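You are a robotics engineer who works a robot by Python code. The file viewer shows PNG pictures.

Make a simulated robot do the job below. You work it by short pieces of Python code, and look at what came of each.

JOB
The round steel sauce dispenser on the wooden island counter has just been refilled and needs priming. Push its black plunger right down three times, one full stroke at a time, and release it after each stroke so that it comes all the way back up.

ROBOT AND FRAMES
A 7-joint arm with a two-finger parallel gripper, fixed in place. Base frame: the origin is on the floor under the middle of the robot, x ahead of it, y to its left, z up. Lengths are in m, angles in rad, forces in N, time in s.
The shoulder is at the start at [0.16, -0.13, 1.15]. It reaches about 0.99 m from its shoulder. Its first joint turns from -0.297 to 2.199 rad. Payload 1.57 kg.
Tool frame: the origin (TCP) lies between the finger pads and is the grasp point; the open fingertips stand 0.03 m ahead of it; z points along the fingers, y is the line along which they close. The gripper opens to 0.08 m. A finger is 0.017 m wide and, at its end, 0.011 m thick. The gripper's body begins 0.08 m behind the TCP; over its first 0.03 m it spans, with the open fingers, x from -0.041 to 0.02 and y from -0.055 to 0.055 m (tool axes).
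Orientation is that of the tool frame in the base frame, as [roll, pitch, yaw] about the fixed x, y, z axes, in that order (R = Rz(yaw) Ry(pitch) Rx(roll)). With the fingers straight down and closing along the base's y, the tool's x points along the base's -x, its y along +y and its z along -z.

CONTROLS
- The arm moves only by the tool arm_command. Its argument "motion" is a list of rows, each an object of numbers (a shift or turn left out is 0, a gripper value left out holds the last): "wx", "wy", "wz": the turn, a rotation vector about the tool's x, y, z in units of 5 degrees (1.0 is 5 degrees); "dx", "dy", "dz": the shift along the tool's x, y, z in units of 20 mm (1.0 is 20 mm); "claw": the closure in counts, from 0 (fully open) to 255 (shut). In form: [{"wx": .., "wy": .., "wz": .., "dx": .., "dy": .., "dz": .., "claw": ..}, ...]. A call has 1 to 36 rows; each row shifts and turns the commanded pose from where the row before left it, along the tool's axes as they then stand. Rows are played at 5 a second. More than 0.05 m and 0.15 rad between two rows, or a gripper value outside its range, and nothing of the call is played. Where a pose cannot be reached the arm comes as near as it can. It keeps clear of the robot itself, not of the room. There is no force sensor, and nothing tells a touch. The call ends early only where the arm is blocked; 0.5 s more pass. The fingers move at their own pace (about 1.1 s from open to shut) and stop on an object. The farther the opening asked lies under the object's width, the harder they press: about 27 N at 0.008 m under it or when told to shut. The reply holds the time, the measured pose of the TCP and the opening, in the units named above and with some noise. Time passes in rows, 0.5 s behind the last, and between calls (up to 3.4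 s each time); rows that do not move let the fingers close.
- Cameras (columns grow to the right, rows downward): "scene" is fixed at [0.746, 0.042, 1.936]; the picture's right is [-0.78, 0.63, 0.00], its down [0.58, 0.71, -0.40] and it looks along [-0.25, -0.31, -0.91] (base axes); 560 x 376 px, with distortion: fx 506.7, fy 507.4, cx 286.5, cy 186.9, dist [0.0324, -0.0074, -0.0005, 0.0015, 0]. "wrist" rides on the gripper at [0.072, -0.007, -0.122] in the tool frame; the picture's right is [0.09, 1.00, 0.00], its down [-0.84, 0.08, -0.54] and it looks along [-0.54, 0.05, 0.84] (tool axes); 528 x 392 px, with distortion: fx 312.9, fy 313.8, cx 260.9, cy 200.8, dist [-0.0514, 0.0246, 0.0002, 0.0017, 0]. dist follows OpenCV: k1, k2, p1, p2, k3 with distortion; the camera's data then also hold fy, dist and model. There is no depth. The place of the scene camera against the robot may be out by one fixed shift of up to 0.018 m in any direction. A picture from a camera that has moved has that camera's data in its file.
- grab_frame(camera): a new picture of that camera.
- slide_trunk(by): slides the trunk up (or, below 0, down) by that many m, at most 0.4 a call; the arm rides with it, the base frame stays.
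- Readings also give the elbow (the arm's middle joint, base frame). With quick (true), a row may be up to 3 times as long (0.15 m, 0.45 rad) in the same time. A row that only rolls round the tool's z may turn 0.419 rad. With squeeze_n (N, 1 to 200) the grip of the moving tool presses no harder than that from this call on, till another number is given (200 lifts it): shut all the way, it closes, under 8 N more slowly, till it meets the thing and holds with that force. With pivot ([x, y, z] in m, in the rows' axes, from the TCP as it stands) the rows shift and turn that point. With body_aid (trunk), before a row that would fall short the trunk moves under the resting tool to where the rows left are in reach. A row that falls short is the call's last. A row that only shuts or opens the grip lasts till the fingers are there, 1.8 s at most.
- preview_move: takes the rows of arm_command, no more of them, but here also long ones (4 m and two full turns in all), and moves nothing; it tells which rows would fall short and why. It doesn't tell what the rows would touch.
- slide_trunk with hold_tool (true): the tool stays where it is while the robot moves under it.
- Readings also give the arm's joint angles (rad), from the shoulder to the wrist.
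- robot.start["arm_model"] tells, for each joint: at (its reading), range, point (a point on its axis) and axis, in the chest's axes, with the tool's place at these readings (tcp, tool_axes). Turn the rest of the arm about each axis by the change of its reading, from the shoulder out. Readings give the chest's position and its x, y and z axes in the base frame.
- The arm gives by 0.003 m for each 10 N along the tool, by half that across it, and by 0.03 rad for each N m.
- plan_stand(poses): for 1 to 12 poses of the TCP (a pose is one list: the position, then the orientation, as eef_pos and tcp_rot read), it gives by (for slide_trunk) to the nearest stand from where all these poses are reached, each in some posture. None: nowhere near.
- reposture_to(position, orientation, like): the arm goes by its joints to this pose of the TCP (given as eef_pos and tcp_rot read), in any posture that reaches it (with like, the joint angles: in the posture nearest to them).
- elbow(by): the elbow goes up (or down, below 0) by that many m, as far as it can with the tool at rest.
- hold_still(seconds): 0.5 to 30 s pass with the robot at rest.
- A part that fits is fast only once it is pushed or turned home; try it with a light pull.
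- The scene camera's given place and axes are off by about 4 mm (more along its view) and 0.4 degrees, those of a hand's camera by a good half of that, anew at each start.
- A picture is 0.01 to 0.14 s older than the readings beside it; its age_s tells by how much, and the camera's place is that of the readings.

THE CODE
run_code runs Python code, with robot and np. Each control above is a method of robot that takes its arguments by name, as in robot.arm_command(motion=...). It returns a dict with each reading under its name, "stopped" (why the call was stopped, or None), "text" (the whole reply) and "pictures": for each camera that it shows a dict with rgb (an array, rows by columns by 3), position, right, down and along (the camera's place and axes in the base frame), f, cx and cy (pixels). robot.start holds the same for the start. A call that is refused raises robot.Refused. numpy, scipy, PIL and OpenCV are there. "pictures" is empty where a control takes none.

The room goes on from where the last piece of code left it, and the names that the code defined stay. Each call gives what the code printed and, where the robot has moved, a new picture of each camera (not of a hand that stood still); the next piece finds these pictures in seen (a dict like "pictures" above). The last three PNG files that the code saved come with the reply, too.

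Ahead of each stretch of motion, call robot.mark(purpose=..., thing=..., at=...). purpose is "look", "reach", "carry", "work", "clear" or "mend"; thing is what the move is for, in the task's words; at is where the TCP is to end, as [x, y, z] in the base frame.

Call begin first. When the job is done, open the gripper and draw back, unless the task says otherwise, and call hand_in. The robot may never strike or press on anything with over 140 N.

Request:
begin()

```text
The code runs in /workdir/runs/start0.
time: 0.0
eef_pos: [0.4335, -0.0075, 1.3621]
tcp_rot: [-3.141, 0.001, 3.14]
width: 0.0799
joint angles: [0.152, -0.272, 0.422, 1.815, 0.11, 1.576, 0.257]
elbow: [0.0909, -0.1018, 1.5469]
trunk travel left (down, up): [-0.725, 0.065]
chest position: [0.1598, 0.0, 1.1491]
chest axes: [[1.0, -0.0004, -0.0003], [0.0004, 1.0, -0.0003], [0.0003, 0.0003, 1.0]]
at 0 s; pictures: scene, wrist
```

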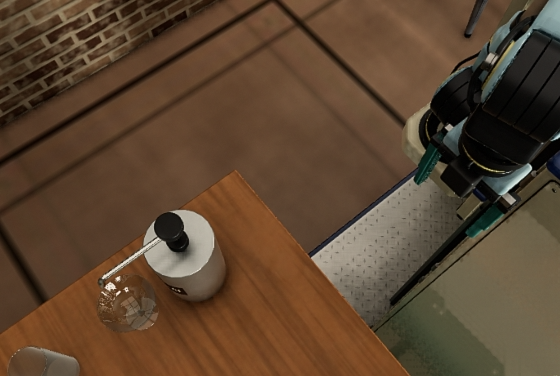

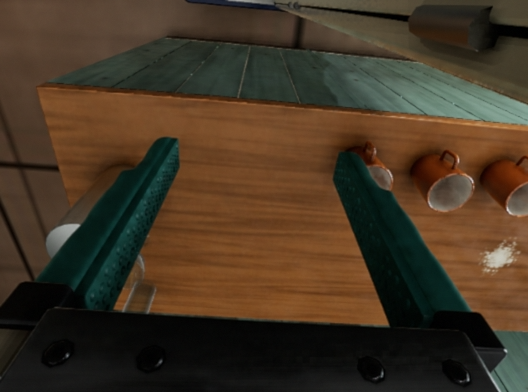

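```python
import numpy as np, cv2
from PIL import Image
s=robot.start
for k,v in s.items():
    if k!='pictures': print(k, v)
for n,p in s['pictures'].items():
    print(n,{k:v for k,v in p.items() if k!='rgb'})
im=s['pictures']['scene']['rgb']
Image.fromarray(im[180:376,60:280]).resize((1100,980),Image.BICUBIC).save('a.png')
Image.fromarray(s['pictures']['wrist']['rgb']).resize((1056,784),Image.BICUBIC).save('b.png')
```

```text
stopped None
text time: 0.0
eef_pos: [0.4335, -0.0075, 1.3621]
tcp_rot: [-3.141, 0.001, 3.14]
width: 0.0799
joint angles: [0.152, -0.272, 0.422, 1.815, 0.11, 1.576, 0.257]
elbow: [0.0909, -0.1018, 1.5469]
trunk travel left (down, up): [-0.725, 0.065]
chest position: [0.1598, 0.0, 1.1491]
chest axes: [[1.0, -0.0004, -0.0003], [0.0004, 1.0, -0.0003], [0.0003, 0.0003, 1.0]]
time 0.0
eef_pos [0.4335, -0.0075, 1.3621]
tcp_rot [-3.141, 0.001, 3.14]
width 0.0799
joint angles [0.152, -0.272, 0.422, 1.815, 0.11, 1.576, 0.257]
elbow [0.0909, -0.1018, 1.5469]
trunk travel left (down, up) [-0.725, 0.065]
chest position [0.1598, 0.0, 1.1491]
chest axes [[1.0, -0.0004, -0.0003], [0.0004, 1.0, -0.0003], [0.0003, 0.0003, 1.0]]
arm_model {'at': [0.15167, -0.27227, 0.42167, 1.81532, 0.11048, 1.57568, 0.25726], 'range': [[-0.2618, 2.16421], [-0.31416, 2.70526], [-2.56563, 2.56563], [0.03491, 2.56563], [-2.86234, 2.86234], [-2.00713, 2.00713], [-3.00197, 3.00197]], 'point': [[-0.0003, -0.1303, -0.0996], [-0.0003, -0.1303, 0.0004], [-0.0324, -0.1255, 0.1168], [-0.0712, -0.1035, 0.3979], [0.0381, -0.0704, 0.4373], [0.273, -0.0087, 0.4386], [0.2731, -0.0087, 0.3686]], 'axis': [[0.0003, 0.0003, -1.0], [0.1511, 0.9885, 0.0003], [-0.2661, 0.0403, 0.9631], [-0.2518, 0.9615, -0.1099], [0.9672, 0.2539, 0.0053], [-0.2539, 0.9672, 0.0003], [0.0003, 0.0004, -1.0]], 'slides':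 [False, False, False, False, False, False, False], 'tcp': [0.2731, -0.0086, 0.2136], 'tool_axes': [[-1.0, 0.0005, -0.0003], [0.0005, 1.0, 0.0004], [0.0003, 0.0004, -1.0]]}
scene {'position': array([0.746, 0.042, 1.936]), 'right': array([-0.7775,  0.6289,  0.    ]), 'down': array([ 0.5751,  0.711 , -0.4045]), 'along': array([-0.2544, -0.3145, -0.9145]), 'f': 506.7, 'cx': 286.5, 'cy': 186.9, 'fy': 507.4, 'dist': array([ 0.0324, -0.0074, -0.0005,  0.0015,  0.    ]), 'model': 'radial', 'age_s': 0.048}
wrist {'position': array([ 0.3625, -0.0145,  1.4837]), 'right': array([-9.070e-02,  9.958e-01, -3.000e-04]), 'down': array([0.8377, 0.0764, 0.5408]), 'along': array([ 0.5386,  0.0487, -0.8412]), 'f': 312.9, 'cx': 260.9, 'cy': 200.8, 'fy': 313.8, 'dist': array([-0.0514,  0.0246,  0.0002,  0.0017,  0.    ]), 'model': 'radial', 'age_s': 0.041}
at 0 s; pictures: a.png, b.png
```

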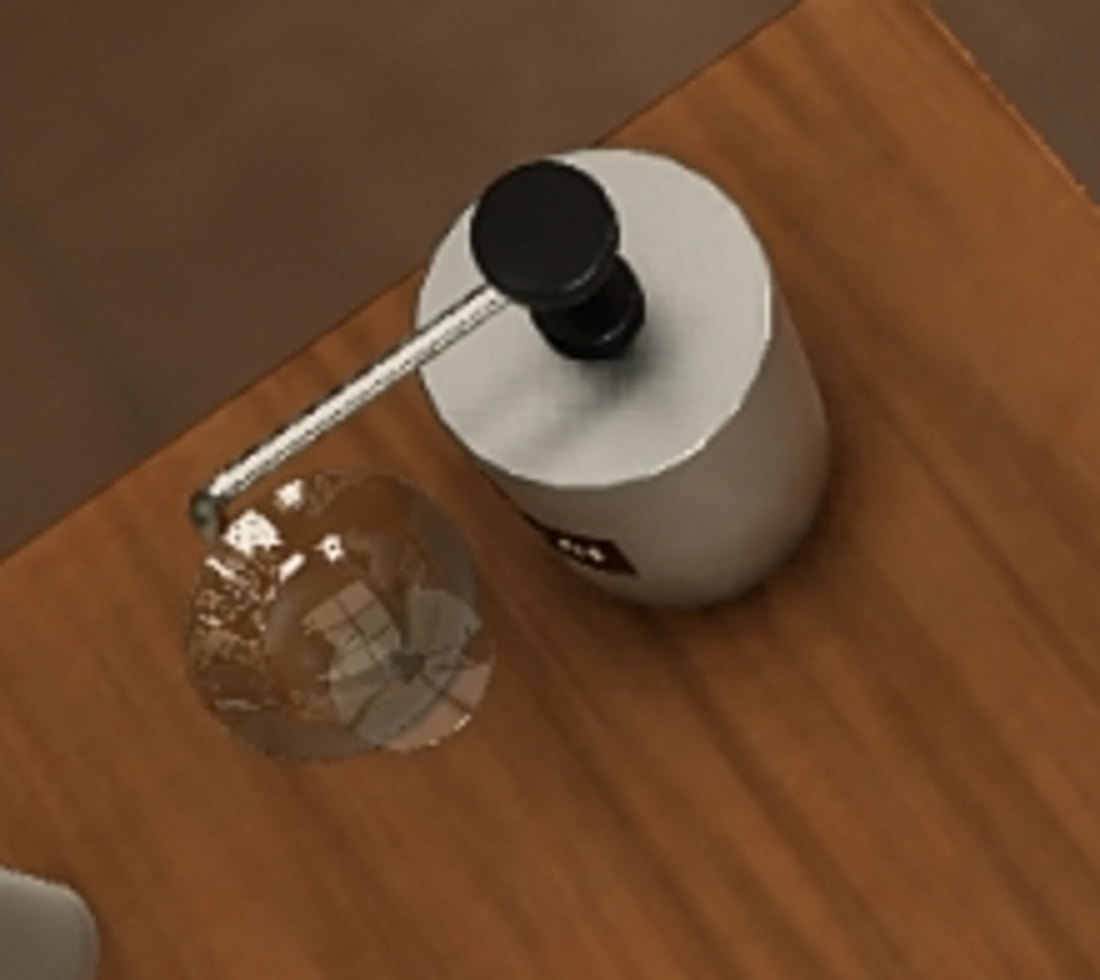

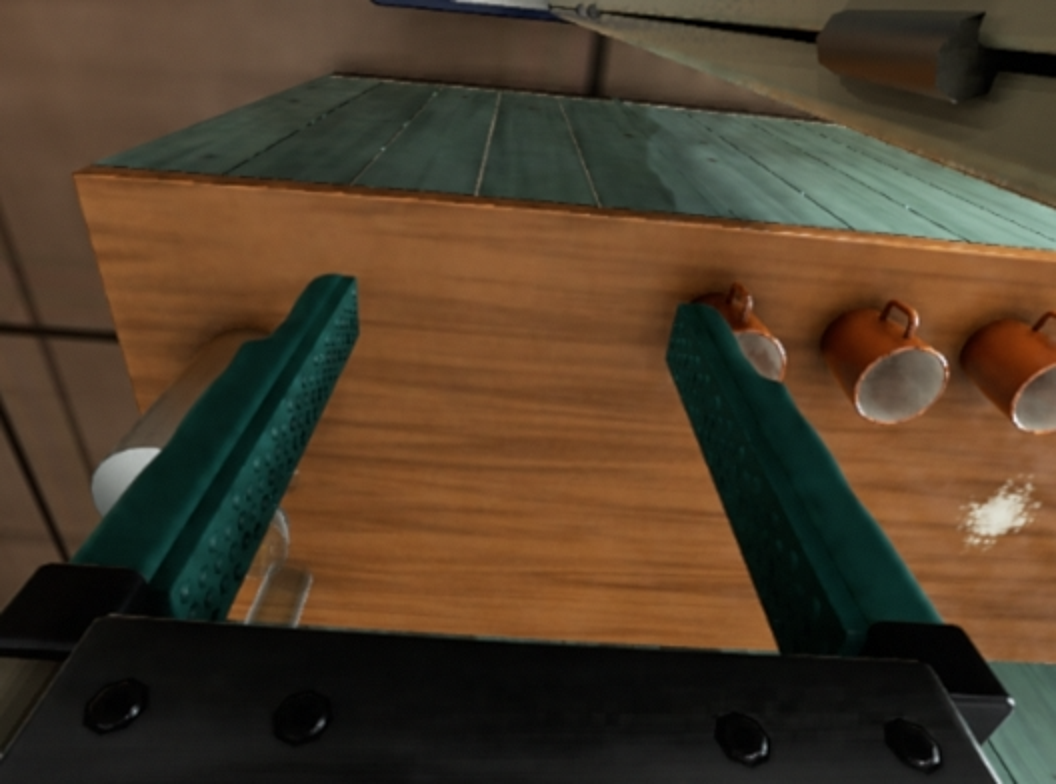

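```python
from scipy.spatial.transform import Rotation as Rot
def K(p): return np.array([[p['f'],0,p['cx']],[0,p['fy'],p['cy']],[0,0,1.]])
def ray(p,u,v):
    x=cv2.undistortPoints(np.array([[[u,v]]],float),K(p),np.array(p['dist']))[0,0]
    d=x[0]*p['right']+x[1]*p['down']+p['along']; return np.array(p['position']),d/np.linalg.norm(d)
def proj(p,X):
    X=np.atleast_2d(X)-p['position']; c=np.stack([X@p['right'],X@p['down'],X@p['along']],1)
    return cv2.projectPoints(c,np.zeros(3),np.zeros(3),K(p),np.array(p['dist']))[0][:,0]
def tri(rs):
    A=sum(np.eye(3)-np.outer(d,d) for o,d in rs); b=sum((np.eye(3)-np.outer(d,d))@o for o,d in rs)
    X=np.linalg.solve(A,b); return X,[np.linalg.norm(np.cross(X-o,d)) for o,d in rs]
def onz(p,u,v,z):
    o,d=ray(p,u,v); return o+d*(z-o[2])/d[2]
S0=s['pictures']['scene'];W0=s['pictures']['wrist']
print(tri([ray(S0,236.5,170),ray(W0,37.5,86.5)]))
def sc(x,y): return 60+(x+.5)/5-.5,180+(y+.5)/5-.5
for z in [0.88,0.9,0.92,0.94]:
    print(z,'base',onz(S0,*sc(680,462),z),'corner',onz(S0,236.5,170,z),onz(W0,37.5,86.5,z), 'edge',onz(S0,408,374,z),onz(W0,527,126,z),onz(S0,0,334,z),onz(W0,70,206,z))
for z in [1.05,1.1,1.15,1.2]:
    print(z,'lid',onz(S0,*sc(594,318),z),'knob',onz(S0,*sc(544,226),z))
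ims=[robot.grab_frame(camera='scene')['pictures']['scene']['rgb'].astype(float) for i in range(6)]
Sav=np.mean(ims,0)
g=(255*(Sav/255)**0.6).astype(np.uint8)
Image.fromarray(g[200:310,135:235]).resize((1000,1100),Image.BICUBIC).save('a.png')
Image.fromarray(W0['rgb'][150:320,30:200]).resize((1020,1020),Image.BICUBIC).save('b.png')
```

```text
(array([ 0.52288681, -0.4116141 ,  0.90684143]), [np.float64(0.0035177005710730937), np.float64(0.0035177005710730564)])
0.88 base [ 0.72593426 -0.28924514  0.88      ] corner [ 0.51532606 -0.42707608  0.88      ] [ 0.53131274 -0.42600055  0.88      ] edge [0.51880165 0.13718491 0.88      ] [0.5208573  0.54064629 0.88      ] [ 1.10118001 -0.43211159  0.88      ] [ 0.80450562 -0.42781227  0.88      ]
0.9 base [ 0.7263143  -0.28297156  0.9       ] corner [ 0.51969489 -0.41819207  0.9       ] [ 0.52572014 -0.41236794  0.9       ] edge [0.52310465 0.13538217 0.9       ] [0.51561107 0.52225483 0.9       ] [ 1.09445312 -0.4231322   0.9       ] [ 0.7898624  -0.41411963  0.9       ]
0.92 base [ 0.72669433 -0.27669798  0.92      ] corner [ 0.52406371 -0.40930805  0.92      ] [ 0.52012753 -0.39873532  0.92      ] edge [0.52740765 0.13357943 0.92      ] [0.51036485 0.50386337 0.92      ] [ 1.08772622 -0.41415282  0.92      ] [ 0.77521918 -0.40042699  0.92      ]
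0.94 base [ 0.72707436 -0.2704244   0.94      ] corner [ 0.52843253 -0.40042403  0.94      ] [ 0.51453493 -0.3851027   0.94      ] edge [0.53171065 0.13177668 0.94      ] [0.50511862 0.48547191 0.94      ] [ 1.08099933 -0.40517343  0.94      ] [ 0.76057596 -0.38673436  0.94      ]
1.05 lid [ 0.72301948 -0.29948392  1.05      ] knob [ 0.71749433 -0.34056089  1.05      ]
1.1 lid [ 0.72431635 -0.28021281  1.1       ] knob [ 0.719103   -0.31897168  1.1       ]
1.15 lid [ 0.72561322 -0.26094171  1.15      ] knob [ 0.72071167 -0.29738246  1.15      ]
1.2 lid [ 0.72691009 -0.24167061  1.2       ] knob [ 0.72232034 -0.27579325  1.2       ]
at 0 s; pictures: a.png, b.png
```

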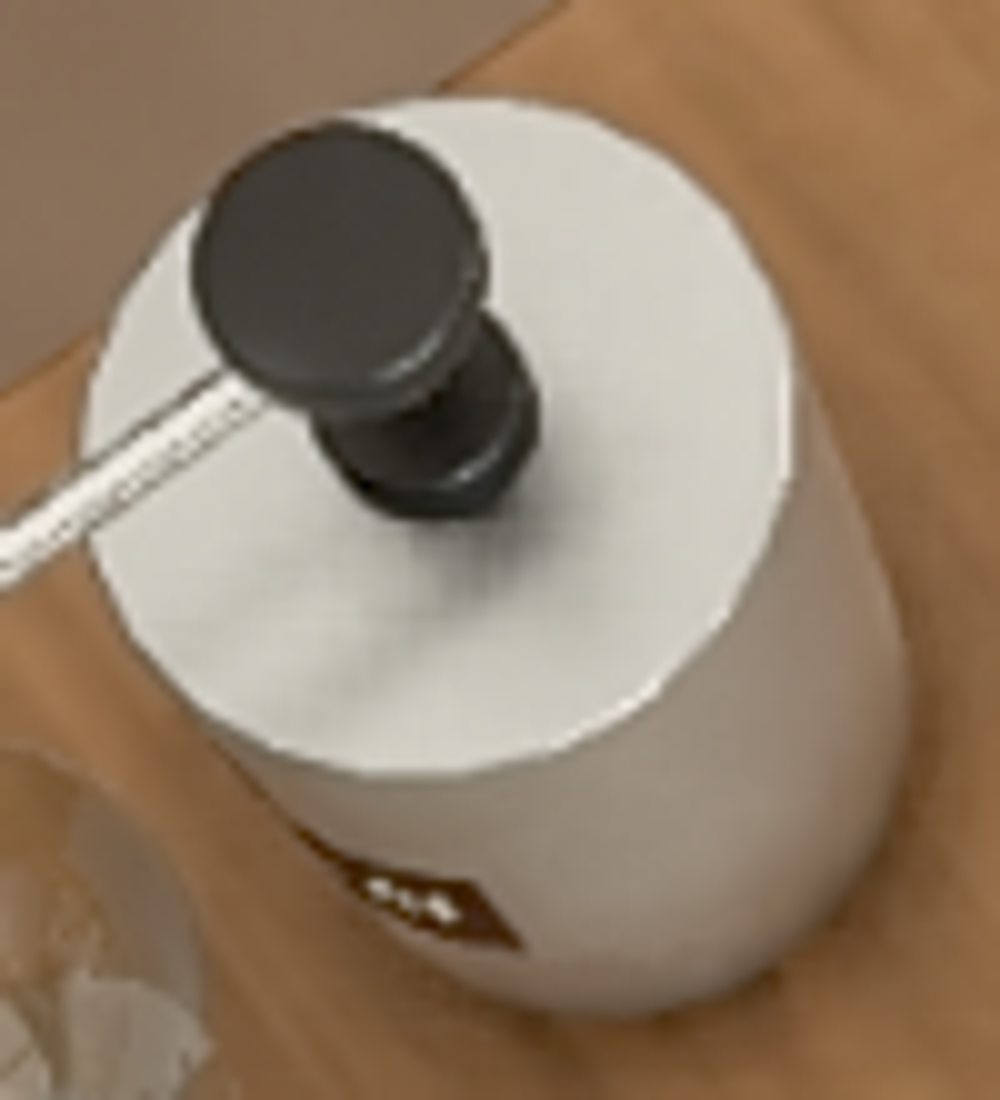

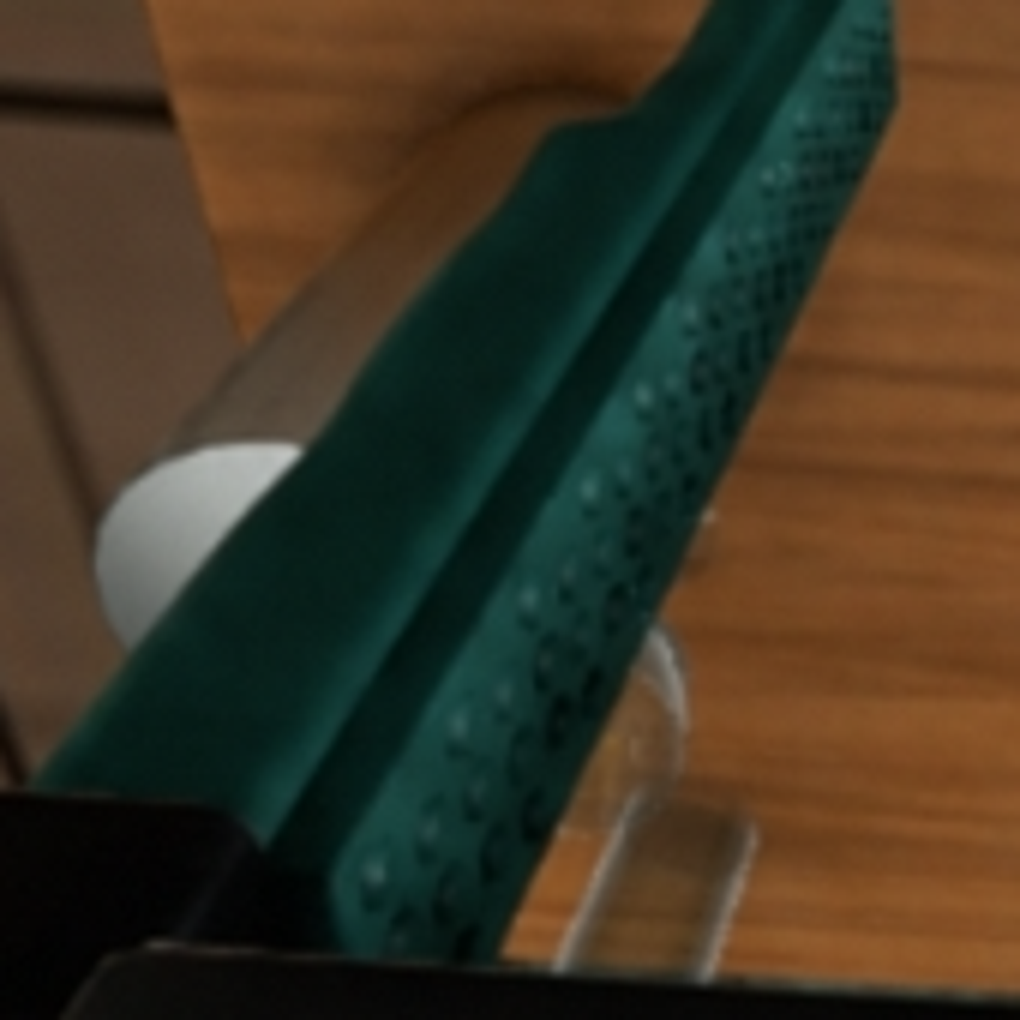

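```python
from scipy.optimize import least_squares
def c2(x,y): return 135+(x+.5)/10-.5,200+(y+.5)/10-.5
def c3(x,y): return 30+(x+.5)/6-.5,150+(y+.5)/6-.5
lid=[c2(*q) for q in [(450,97),(560,108),(660,155),(740,230),(790,340),(793,460),(740,590),(660,695),(550,752),(400,774),(270,745),(140,645),(90,530),(82,430),(120,300),(190,212)]]
base=[c2(*q) for q in [(908,690),(900,790),(850,885),(770,965),(660,1015),(570,1015),(490,995)]]
knob=[c2(*q) for q in [(340,118),(420,145),(470,205),(485,262),(440,345),(380,385),(300,388),(225,350),(192,270),(210,195),(265,140)]]
wl=[c3(*q) for q in [(295,445),(230,443),(160,462),(112,505),(96,560),(105,610),(128,648)]]
wb=[c3(*q) for q in [(620,98),(560,86),(500,93),(450,120)]]
def rs(p,pts,c,z,r): return [np.linalg.norm(onz(p,u,v,z)[:2]-c)-r for u,v in pts]
def f(x):
    c=x[:2]
    return rs(S0,lid,c,x[2],x[3])+rs(S0,base,c,0.905,x[3])+rs(S0,knob,c,x[4],x[5])
r=least_squares(f,[.725,-.283,1.09,.06,1.18,.022]);print(r.x,np.abs(r.fun).max())
x0=r.x
print(np.round(rs(W0,wl,x0[:2],x0[2],x0[3]),4),np.round(rs(W0,wb,x0[:2],.905,x0[3]),4))
print(onz(S0,*sc(208,510),1.13),onz(S0,*sc(208,510),1.15),onz(S0,*sc(335,610),0.95))
print(robot.plan_stand(poses=[[.725,-.283,z,np.pi,0,np.pi] for z in (1.27,1.2,1.14)]))
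print(robot.preview_move(motion=[dict(dx=-(.725-.4335)/.02,dy=(-.283+.0075)/.02,dz=(1.3621-1.27)/.02),dict(dz=6.5)])['text'])
```

```text
[ 0.72319919 -0.28100049  1.10131259  0.06087237  1.18790794  0.0225552 ] 0.002188136197107053
[-0.0116 -0.0133 -0.0135 -0.0112 -0.0069 -0.0022  0.0007] [-0.0023 -0.0061 -0.0093 -0.0107]
[ 0.85673093 -0.29311414  1.13      ] [ 0.85398327 -0.28479865  1.15      ] [ 0.86351976 -0.30331234  0.95      ]
{'stopped': None, 'text': 'by: 0.0', 'by': 0.0, 'pictures': {}}
every row is in reach
at 0 s; pictures: scene, wrist
```

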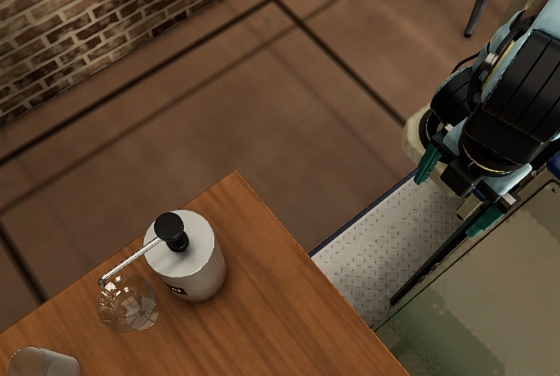

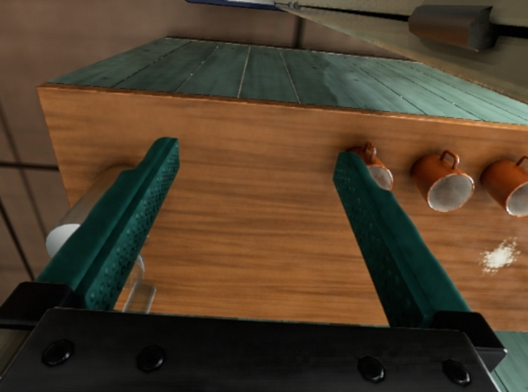

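```python
def Rm(r): return Rot.from_euler('xyz',r).as_matrix()
cmd=np.array(s['eef_pos']); Rc=Rm(s['tcp_rot'])
def rows_to(pts,claw=None):
    out=[];p=cmd.copy()
    for q in pts:
        d=Rc.T@(np.array(q)-p)/0.02; p=np.array(q)
        r=dict(dx=float(d[0]),dy=float(d[1]),dz=float(d[2]))
        if claw is not None: r['claw']=claw
        out.append(r)
    return out
def line(a,b,n):
    t=np.arange(1,n+1)/n; u=0.5*t+0.5*(3*t**2-2*t**3)
    return [np.array(a)+(np.array(b)-np.array(a))*k for k in u]
def go(pts,claw=None):
    global cmd,last
    last=robot.arm_command(motion=rows_to(pts,claw)); cmd=np.array(pts[-1])
    print(last['text'],'\nstopped',last['stopped'],'cmd',cmd.round(4)); return last
T=[0.668,-0.22,1.305]
robot.mark(purpose='reach',thing='black plunger of the sauce dispenser',at=T)
r1=go(line(cmd,T,10),255)
W1=robot.grab_frame(camera='wrist')['pictures']['wrist']
Image.fromarray(W1['rgb']).resize((1056,784),Image.BICUBIC).save('b.png')
```

```text
time: 2.5
eef_pos: [0.6686, -0.2188, 1.3041]
tcp_rot: [3.141, -0.004, -3.139]
width: 0.0001
joint angles: [0.332, 0.311, 0.215, 1.354, -0.065, 1.489, -0.122]
elbow: [0.3134, -0.1741, 1.5234]
joints allow a turn about the tool's z of: [3.316, -3.665]
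trunk travel left (down, up): [-0.725, 0.065]
chest position: [0.16, -0.0002, 1.149]
chest axes: [[1.0, 0.0, -0.0005], [0.0, 1.0, -0.0001], [0.0005, 0.0001, 1.0]] 
stopped None cmd [ 0.668 -0.22   1.305]
at 3 s; pictures: scene, wrist, b.png
```

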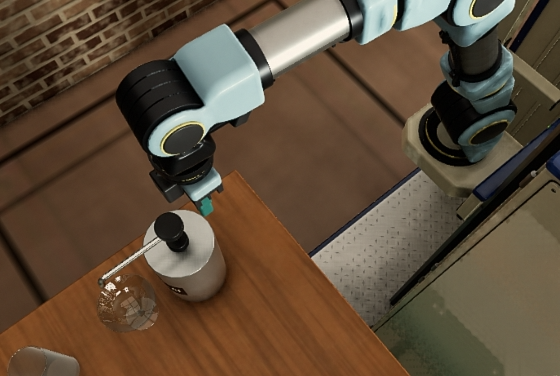

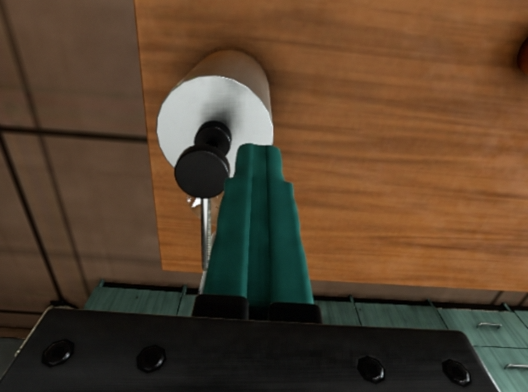

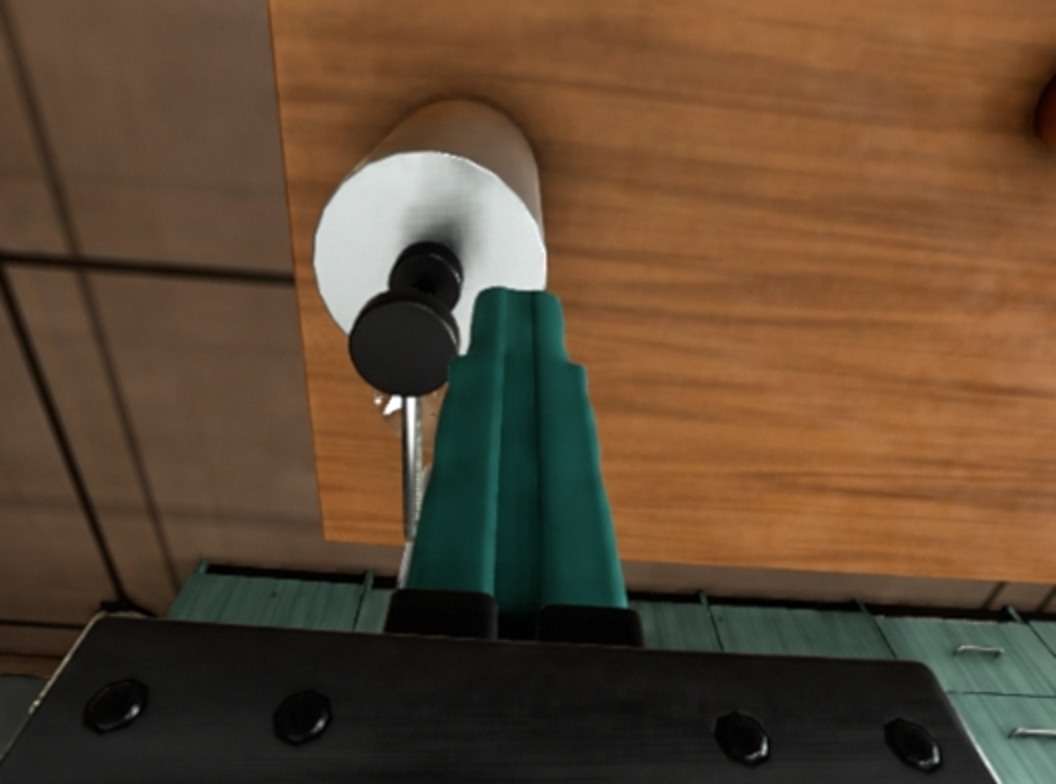

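```python
def avg(cam,n=6):
    ps=[robot.grab_frame(camera=cam)['pictures'][cam] for i in range(n)]
    p=dict(ps[0]); p['rgb']=np.mean([q['rgb'].astype(float) for q in ps],0)
    for k in ('position','right','down','along'): p[k]=np.mean([q[k] for q in ps],0)
    return p
def crop(p,x0,y0,x1,y1,k,name,gam=0.6,marks=None):
    g=(255*(np.asarray(p['rgb'],float)/255)**gam).astype(np.uint8)
    a=np.array(Image.fromarray(g[y0:y1,x0:x1]).resize(((x1-x0)*k,(y1-y0)*k),Image.BICUBIC))
    if marks is not None:
        for u,v in marks: cv2.circle(a,(int(round((u-x0+.5)*k-.5)),int(round((v-y0+.5)*k-.5))),2,(255,0,0),-1)
    Image.fromarray(a).save(name)
W1=avg('wrist');S1=avg('scene')
crop(W1,145,40,295,220,6,'a.png')
tip=np.array(r1['eef_pos'])+Rm(r1['tcp_rot'])@[0,0,.03]
R1=Rm(r1['tcp_rot'])
box=[tip+R1@[a,b,0] for a in(-.0085,.0085) for b in (-.011,.011)]
print(proj(W1,box),proj(S1,box))
crop(S1,170,170,240,230,14,'b.png',marks=proj(S1,box))
crop(S1,80,255,175,345,10,'c.png',gam=.8)
```

```text
[[242.26261109 171.8625624 ]
 [282.41330975 175.10137386]
 [244.193625   142.54433468]
 [286.54692037 146.13482162]] [[202.60419031 211.87009025]
 [211.80972472 223.40677706]
 [212.49602375 204.7134755 ]
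 [221.74054782 216.10876189]]
at 3 s; pictures: a.png, b.png, c.png
```

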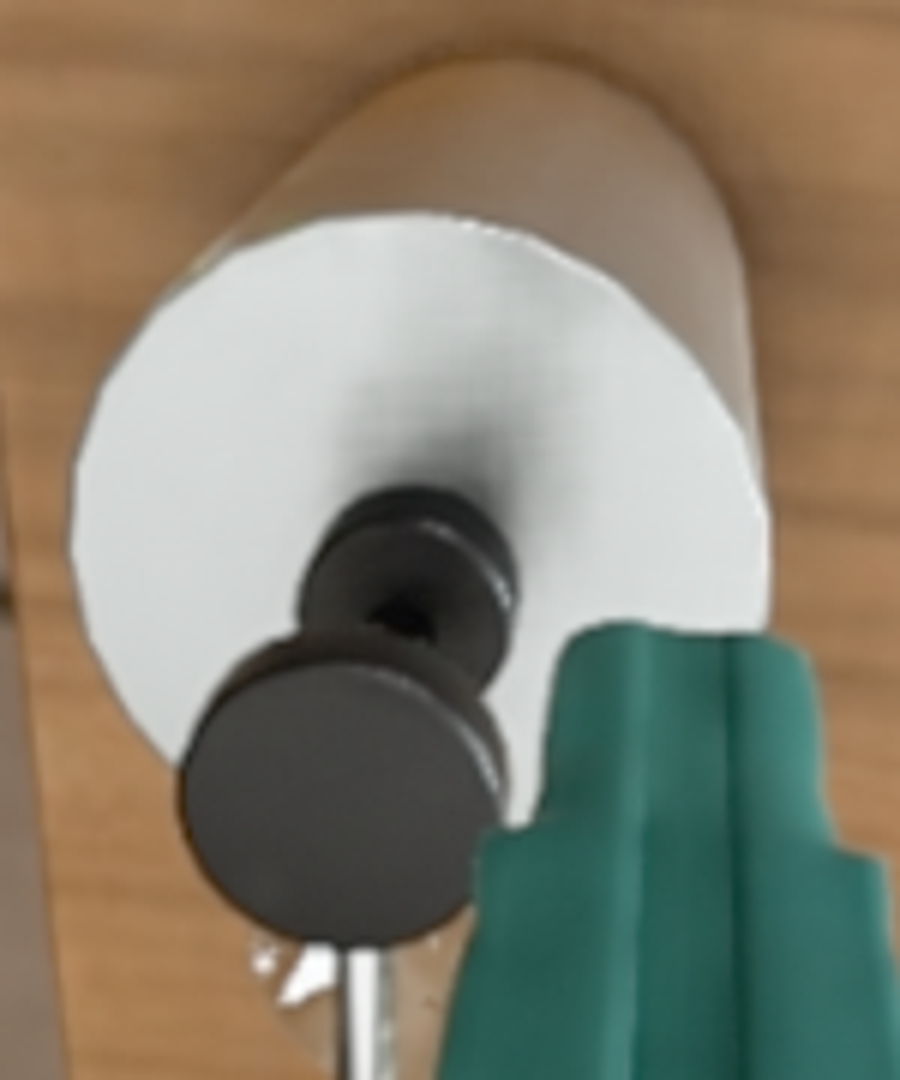

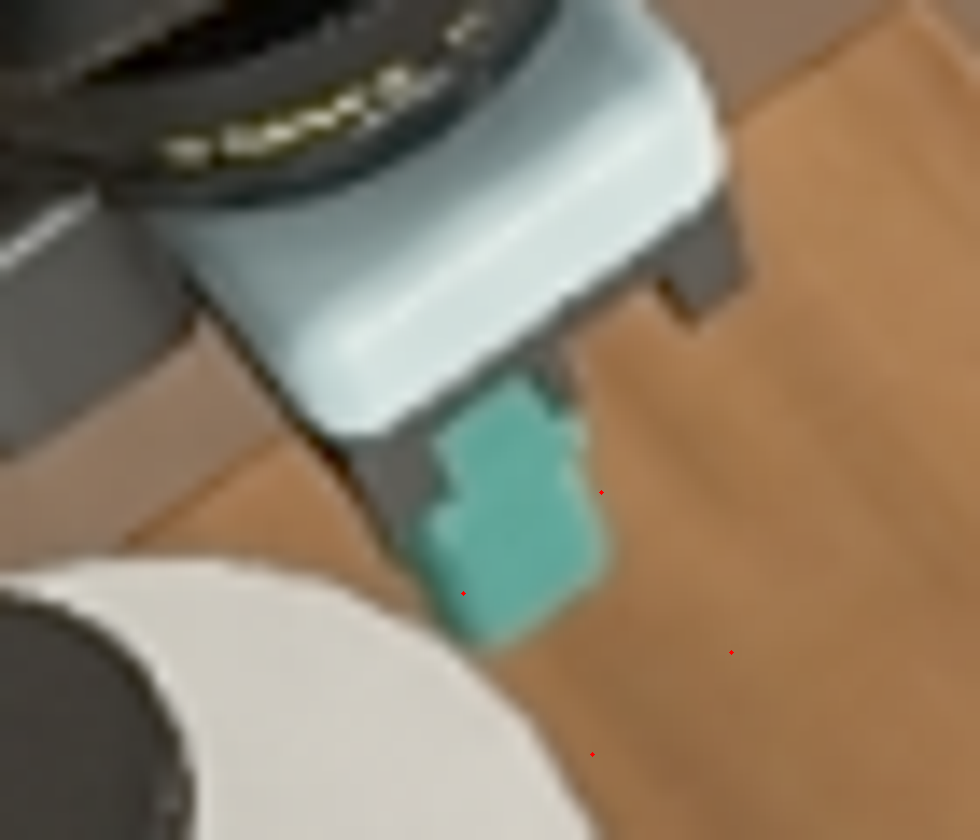

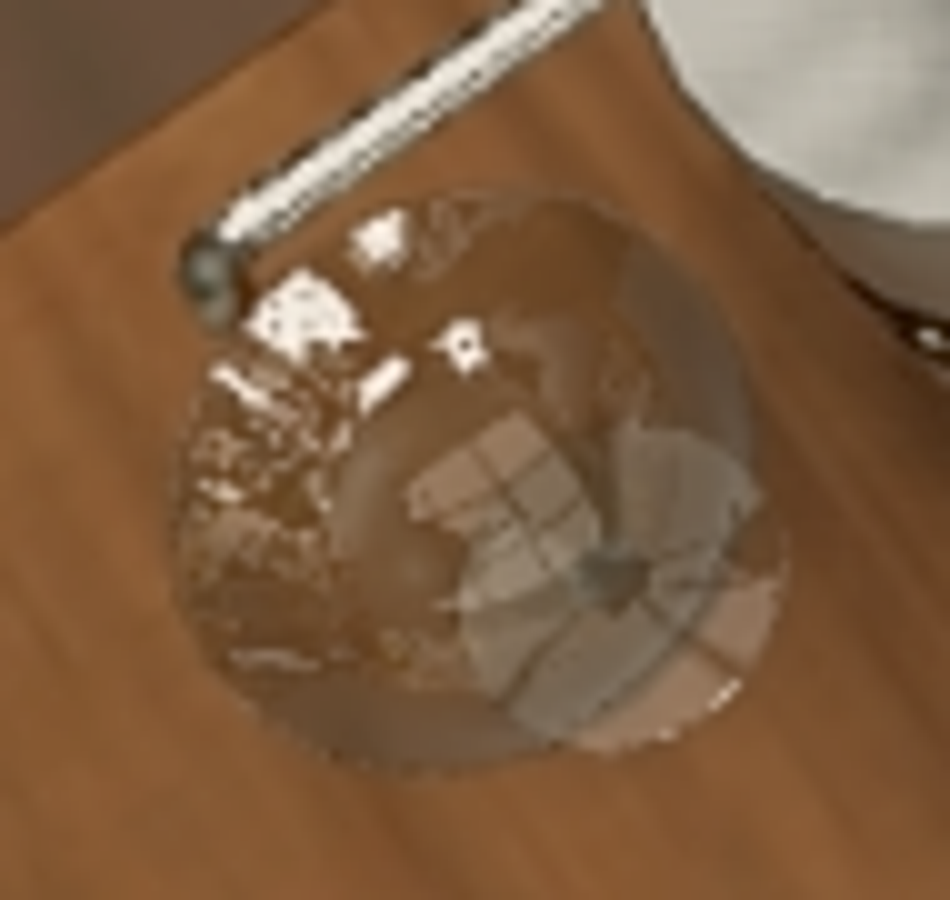

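```python
def cc(x0,y0,k,pts): return [(x0+(x+.5)/k-.5,y0+(y+.5)/k-.5) for x,y in pts]
l1=cc(145,40,6,[(420,212),(320,217),(235,247),(155,312),(100,385),(76,460),(72,550),(92,645),(135,720),(175,765),(530,235),(620,285),(690,355),(745,435),(768,520),(768,610)])
b1=cc(145,40,6,[(400,85),(450,62),(520,55),(590,72),(660,115),(715,185),(740,250)])
k1=cc(145,40,6,[(330,660),(400,675),(460,720),(497,790),(470,900),(410,938),(340,948),(260,928),(205,880),(182,800),(200,730),(255,678)])
kb1=cc(145,40,6,[(250,650),(300,632),(350,628),(410,641)])
col1=cc(145,40,6,[(345,510),(380,490),(420,485),(470,500),(505,540)])
colt1=cc(145,40,6,[(310,585),(345,540),(400,522),(450,535),(490,570),(508,610),(500,665)])
tipS=cc(170,170,14,[(482,652),(612,565)])
tipX=[tip+R1@[-.0085,.011,0],tip+R1@[.0085,.011,0]]
def sh(p,d):
    q=dict(p);q['position']=p['position']+d;return q
def f(x):
    c=x[:2];S=sh(S0,x[7:10])
    o=rs(S,lid,c,x[2],x[3])+rs(S,base,c,x[6],x[3])+rs(S,knob,c,x[4],x[5])
    o+=rs(W1,l1,c,x[2],x[3])+rs(W1,b1,c,x[6],x[3])+rs(W1,k1,c,x[4],x[5])
    o+=list(0.5*np.array(rs(W0,wl,c,x[2],x[3])+rs(W0,wb,c,x[6],x[3])))
    for (u,v),X in zip(tipS,tipX): o+=list(0.7*(onz(S,u,v,X[2])-X)[:2])
    o+=list(0.5*(onz(S,236.5,170,x[6])-onz(W0,37.5,86.5,x[6]))[:2])
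    o+=list(0.1*x[7:10])
    return o
r=least_squares(f,[.725,-.283,1.09,.06,1.18,.022,.905,0,0,0]);print(r.x.round(4),np.abs(r.fun).max(),r.fun.std());print(r.fun.round(4))
x1=r.x
print('knob bottom',least_squares(lambda z:rs(W1,kb1,x1[:2],z[0],x1[5]),[1.17]).x)
print('collar r',least_squares(lambda z:rs(W1,col1,x1[:2],x1[2],z[0]),[.02]).x)
print('collar top',least_squares(lambda z:rs(W1,colt1,x1[:2],z[0],z[1]),[1.11,.02]).x)
Sx=sh(S0,x1[7:10])
print('foot',onz(Sx,141.5,313,x1[6]),'spout',[onz(Sx,100.5,282,z) for z in (1.13,1.15,1.17)])
```

```text
[ 0.7195 -0.2636  1.1173  0.0603  1.2029  0.022   0.9226 -0.0039  0.0138
  0.0057] 0.00293112934814089 0.0008093441415541052
[-0.0007 -0.0006 -0.0009 -0.0003  0.0001  0.0003 -0.0002  0.0015  0.0004
 -0.0005 -0.0007 -0.0003 -0.0005  0.      0.0005 -0.0002 -0.0024 -0.0012
 -0.0011  0.0001  0.0014  0.0007  0.0007  0.0007 -0.0002  0.0003  0.0018
  0.0012  0.001  -0.0004 -0.0007 -0.0007  0.      0.0005  0.0002  0.0006
  0.0007  0.0002  0.0007  0.0004  0.0002  0.0006  0.0001 -0.0004  0.0004
  0.0001 -0.0003  0.0005  0.0001 -0.0003  0.0003  0.0009  0.001   0.0006
  0.0003 -0.0002 -0.0003 -0.0002 -0.0002 -0.0006 -0.0008 -0.0006 -0.0007
 -0.0002  0.0007  0.0007 -0.0004 -0.0007 -0.0005 -0.0014 -0.0012 -0.001
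 -0.0008 -0.0003  0.0002  0.0001 -0.0003 -0.0002 -0.0002 -0.     -0.0016
 -0.0029 -0.0006 -0.0025  0.      0.     -0.0004  0.0014  0.0006]
knob bottom [1.19227082]
collar r [0.01684059]
collar top [1.13623784 0.0166739 ]
foot [ 0.85257469 -0.26346278  0.92263281] spout [array([ 0.85482403, -0.28188748,  1.13      ]), array([ 0.85204673, -0.27356849,  1.15      ]), array([ 0.84926943, -0.2652495 ,  1.17      ])]
at 3 s; pictures: none, as the robot has not moved
```

```python
T=np.array([0.7192,-0.2642,1.250])
robot.mark(purpose='reach',thing='black plunger of the sauce dispenser',at=T.tolist())
a=cmd.copy(); c=np.array([T[0]-0.005,T[1]+0.004,1.285])
pts=[(1-t)**2*a+2*t*(1-t)*c+t*t*T for t in (0.15,0.38,0.62,0.85,1)]
r2=go(pts)
W2=avg('wrist');S2=avg('scene')
th=np.linspace(0,2*np.pi,40)
def circ(c,z,r): return np.stack([c[0]+r*np.cos(th),c[1]+r*np.sin(th),z+0*th],1)
crop(W2,180,20,350,200,6,'a.png',marks=np.vstack([proj(W2,circ(x1[:2],x1[4],x1[5])),proj(W2,circ(x1[:2],x1[2],x1[3]))]))
crop(S2,80,170,240,345,6,'b.png')
```

```text
time: 4.6
eef_pos: [0.7208, -0.2636, 1.2508]
tcp_rot: [-3.141, -0.002, -3.139]
width: 0.0001
joint angles: [0.36, 0.473, 0.195, 1.255, -0.089, 1.426, -0.173]
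elbow: [0.3652, -0.1984, 1.4902]
joints allow a turn about the tool's z of: [3.491, -3.316]
trunk travel left (down, up): [-0.725, 0.065]
chest position: [0.1601, -0.0003, 1.149]
chest axes: [[1.0, 0.0, -0.0005], [0.0, 1.0, 0.0], [0.0005, 0.0, 1.0]] 
stopped None cmd [ 0.7192 -0.2642  1.25  ]
at 5 s; pictures: scene, wrist, a.png, b.png
```

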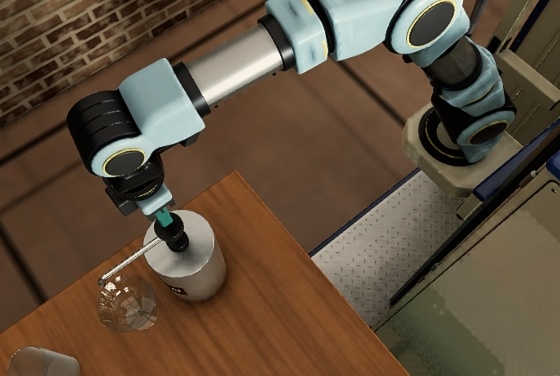

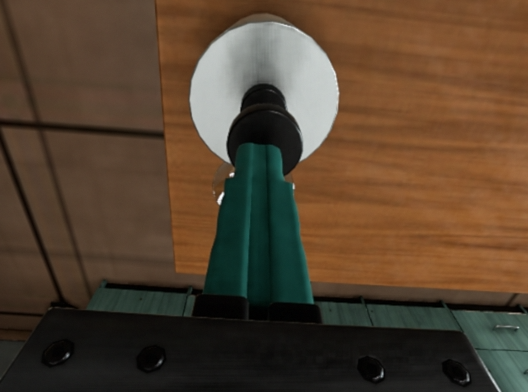

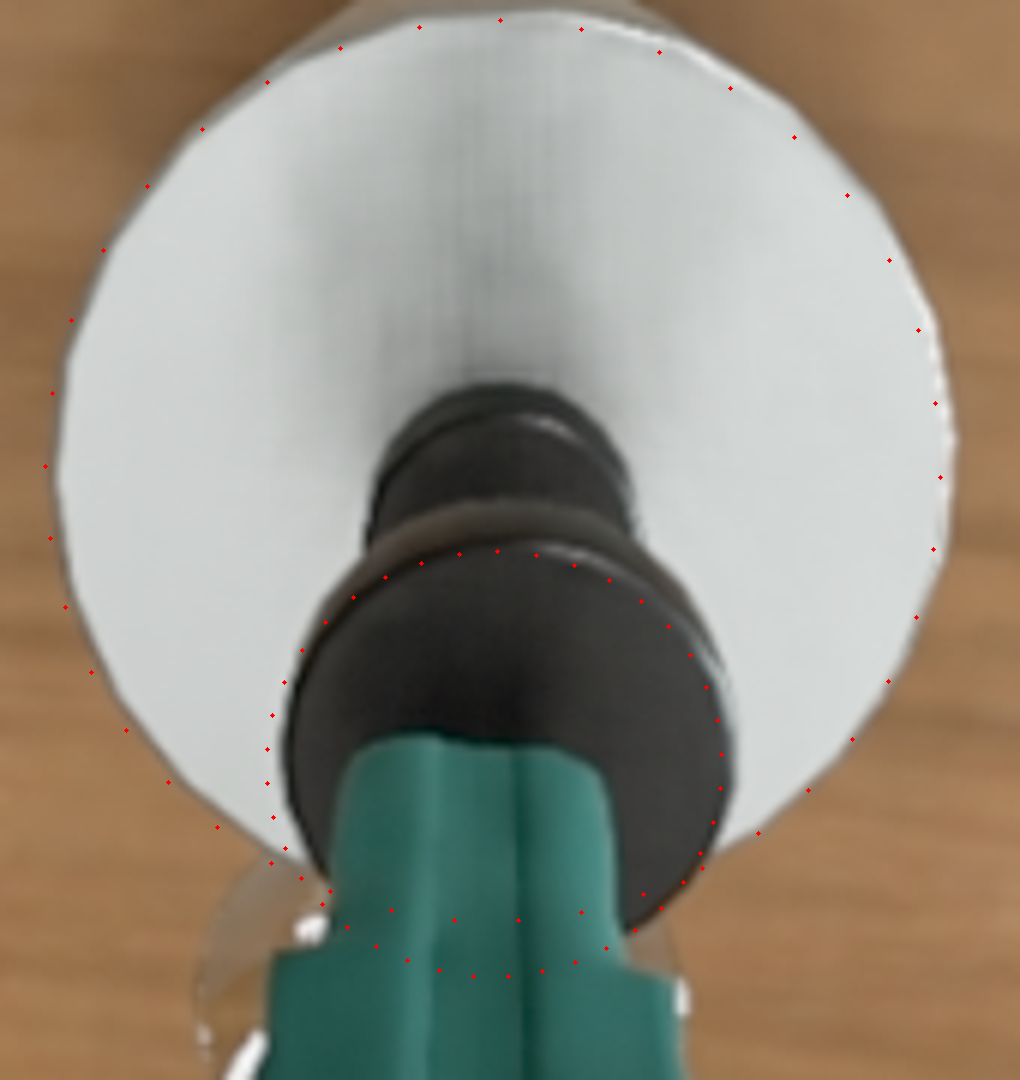

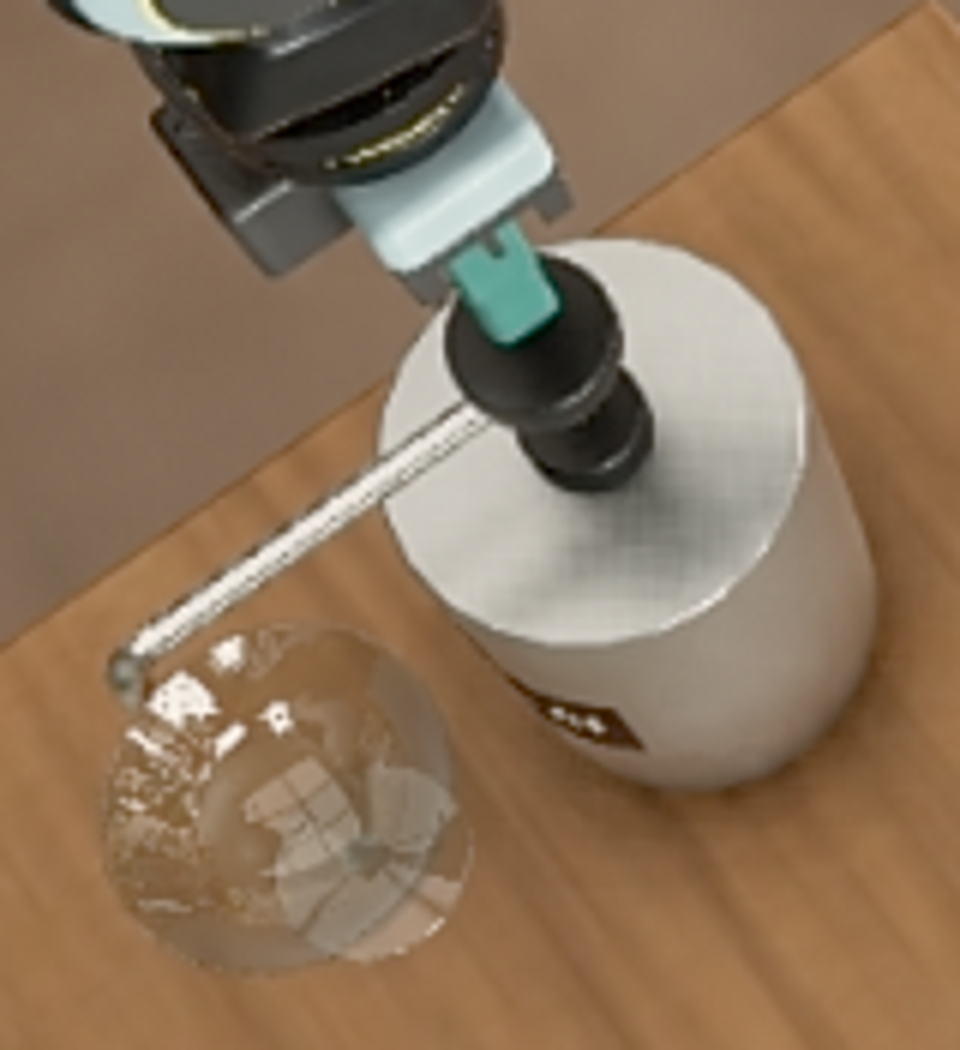

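```python
xy=np.array([0.7177,-0.2610])
def P(z): return np.array([xy[0],xy[1],z])
robot.mark(purpose='work',thing='black plunger, first stroke down',at=P(1.195).tolist())
r3=go([P(z) for z in (1.241,1.232,1.223,1.214,1.206,1.200,1.195)])
W3=avg('wrist');S3=avg('scene')
crop(W3,180,20,350,200,6,'a.png')
crop(S3,80,170,240,345,6,'b.png')
print(robot.grab_frame(camera='scene')['text'])
```

```text
time: 6.3
eef_pos: [0.7182, -0.2612, 1.2097]
tcp_rot: [-3.141, 0.007, -3.141]
width: 0.0001
joint angles: [0.36, 0.476, 0.194, 1.368, -0.093, 1.3, -0.164]
elbow: [0.3682, -0.1988, 1.4898]
joints allow a turn about the tool's z of: [3.491, -3.491]
trunk travel left (down, up): [-0.725, 0.065]
chest position: [0.1589, 0.0001, 1.1496]
chest axes: [[1.0, 0.0, 0.0005], [0.0, 1.0, -0.0004], [-0.0005, 0.0004, 1.0]] 
stopped None cmd [ 0.7177 -0.261   1.195 ]
taken
at 7 s; pictures: scene, wrist, a.png, b.png
```

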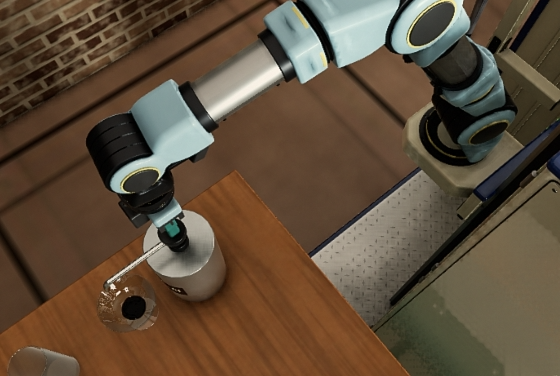

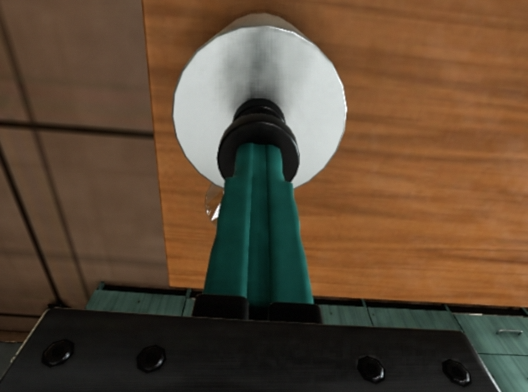

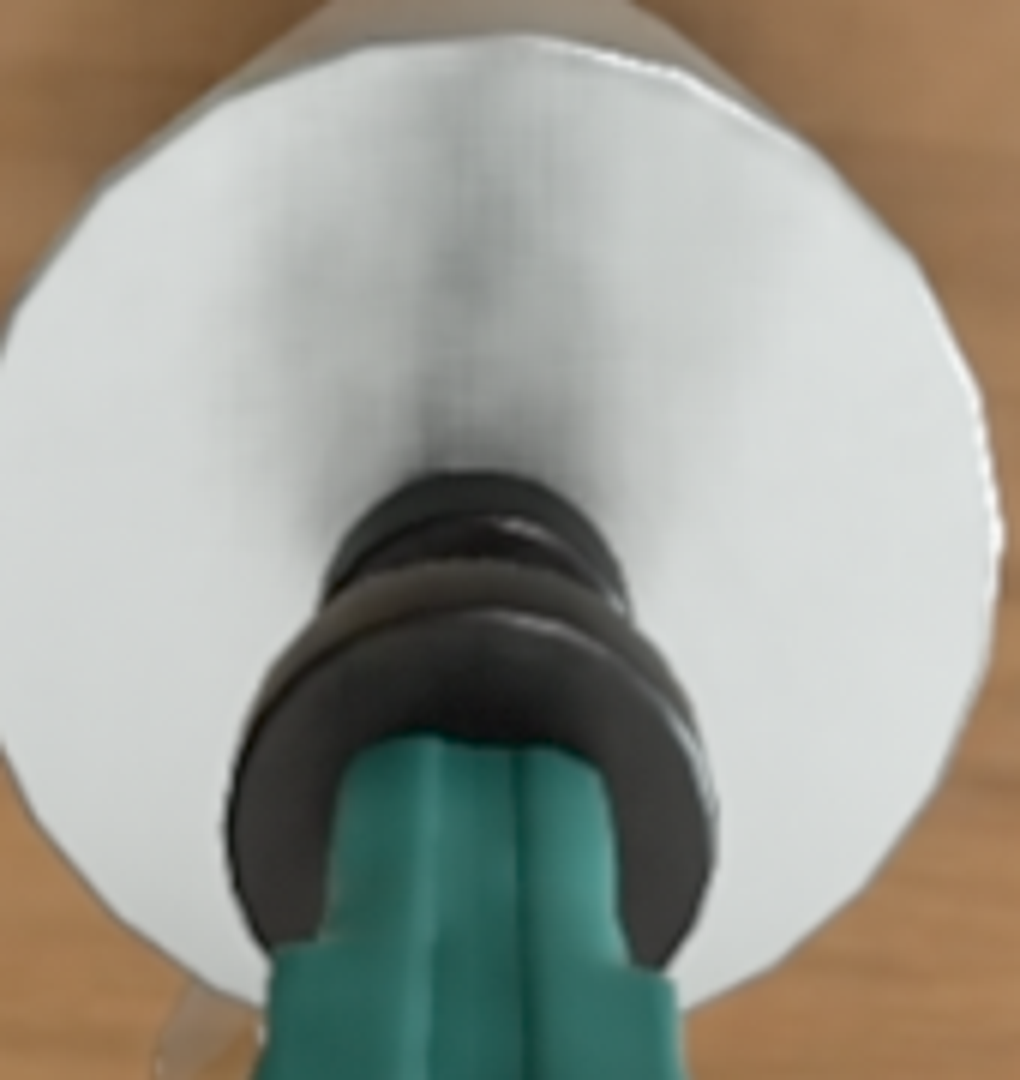

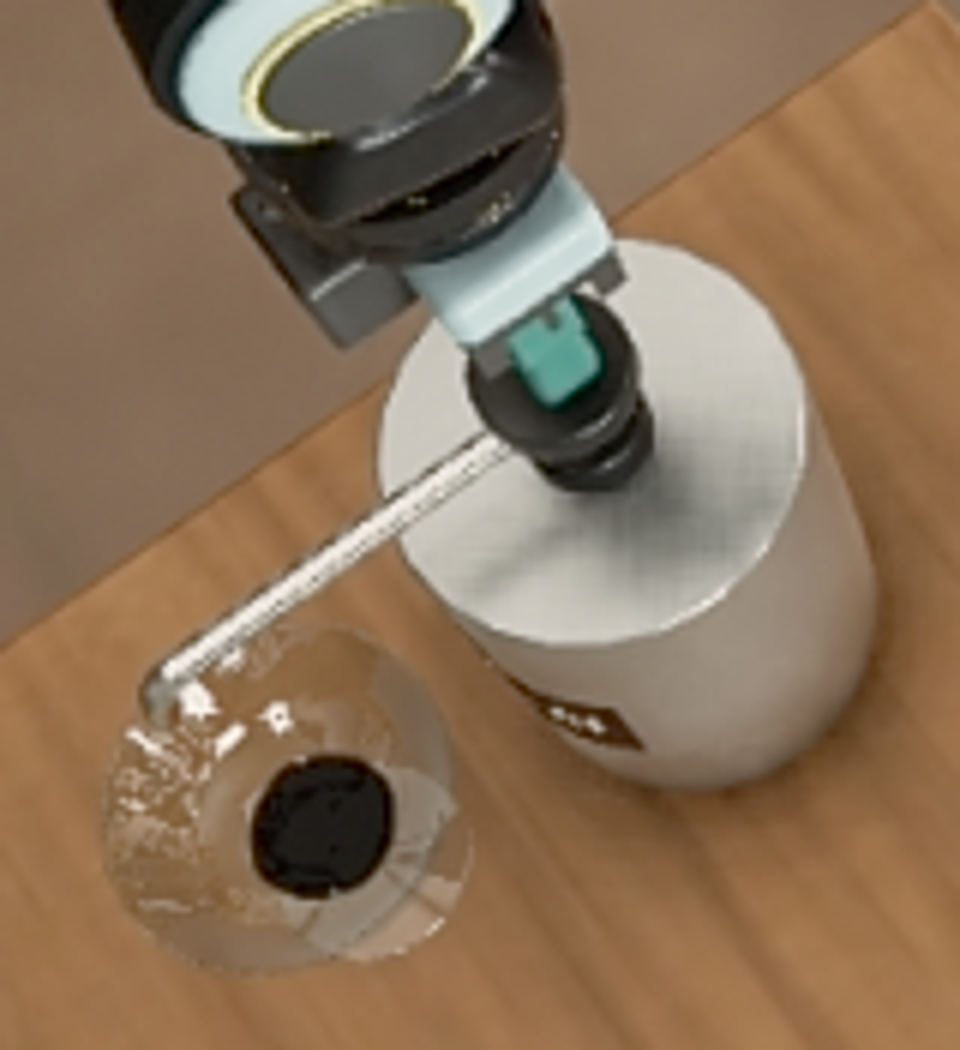

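```python
robot.mark(purpose='work',thing='black plunger, first stroke to its stop',at=P(1.19).tolist())
r4=go([P(1.190)])
W4=avg('wrist');S4=avg('scene')
print(W3['position'],W4['position'])
crop(W4,180,20,350,200,6,'a.png')
crop(S4,80,170,240,345,6,'b.png')
def spout_shift(A,B):
    # shift of the spout's straight part across its length, px
    out=[]
    for p in (A,B):
        g=p['rgb'][...,2].astype(float); ys=[]
        for x in range(116,138):
            y0=int(round(279-(x-103)*0.69)); col=g[y0-6:y0+11,x]; w=np.clip(col-150,0,None)
            ys.append((w*np.arange(y0-6,y0+11)).sum()/max(w.sum(),1e-6))
        out.append(np.median(np.array(ys)+0.69*(np.arange(116,138)-103)))
    return out[1]-out[0]
print(spout_shift(S2,S3),spout_shift(S2,S4),spout_shift(S2,S1))
```

```text
time: 7.2
eef_pos: [0.7181, -0.2612, 1.2097]
tcp_rot: [-3.14, 0.008, -3.141]
width: 0.0001
joint angles: [0.36, 0.476, 0.194, 1.37, -0.093, 1.299, -0.164]
elbow: [0.3644, -0.2017, 1.4923]
joints allow a turn about the tool's z of: [3.491, -3.491]
trunk travel left (down, up): [-0.725, 0.065]
chest position: [0.1586, 0.0002, 1.1495]
chest axes: [[1.0, 0.0, 0.0008], [0.0, 1.0, -0.0005], [-0.0008, 0.0005, 1.0]] 
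stopped None cmd [ 0.7177 -0.261   1.19  ]
[ 0.6456 -0.2667  1.3306] [ 0.6454 -0.2672  1.3304]
7.5237450461365825 7.530714061423339 0.01665083509141141
at 7 s; pictures: scene, wrist, a.png, b.png
```

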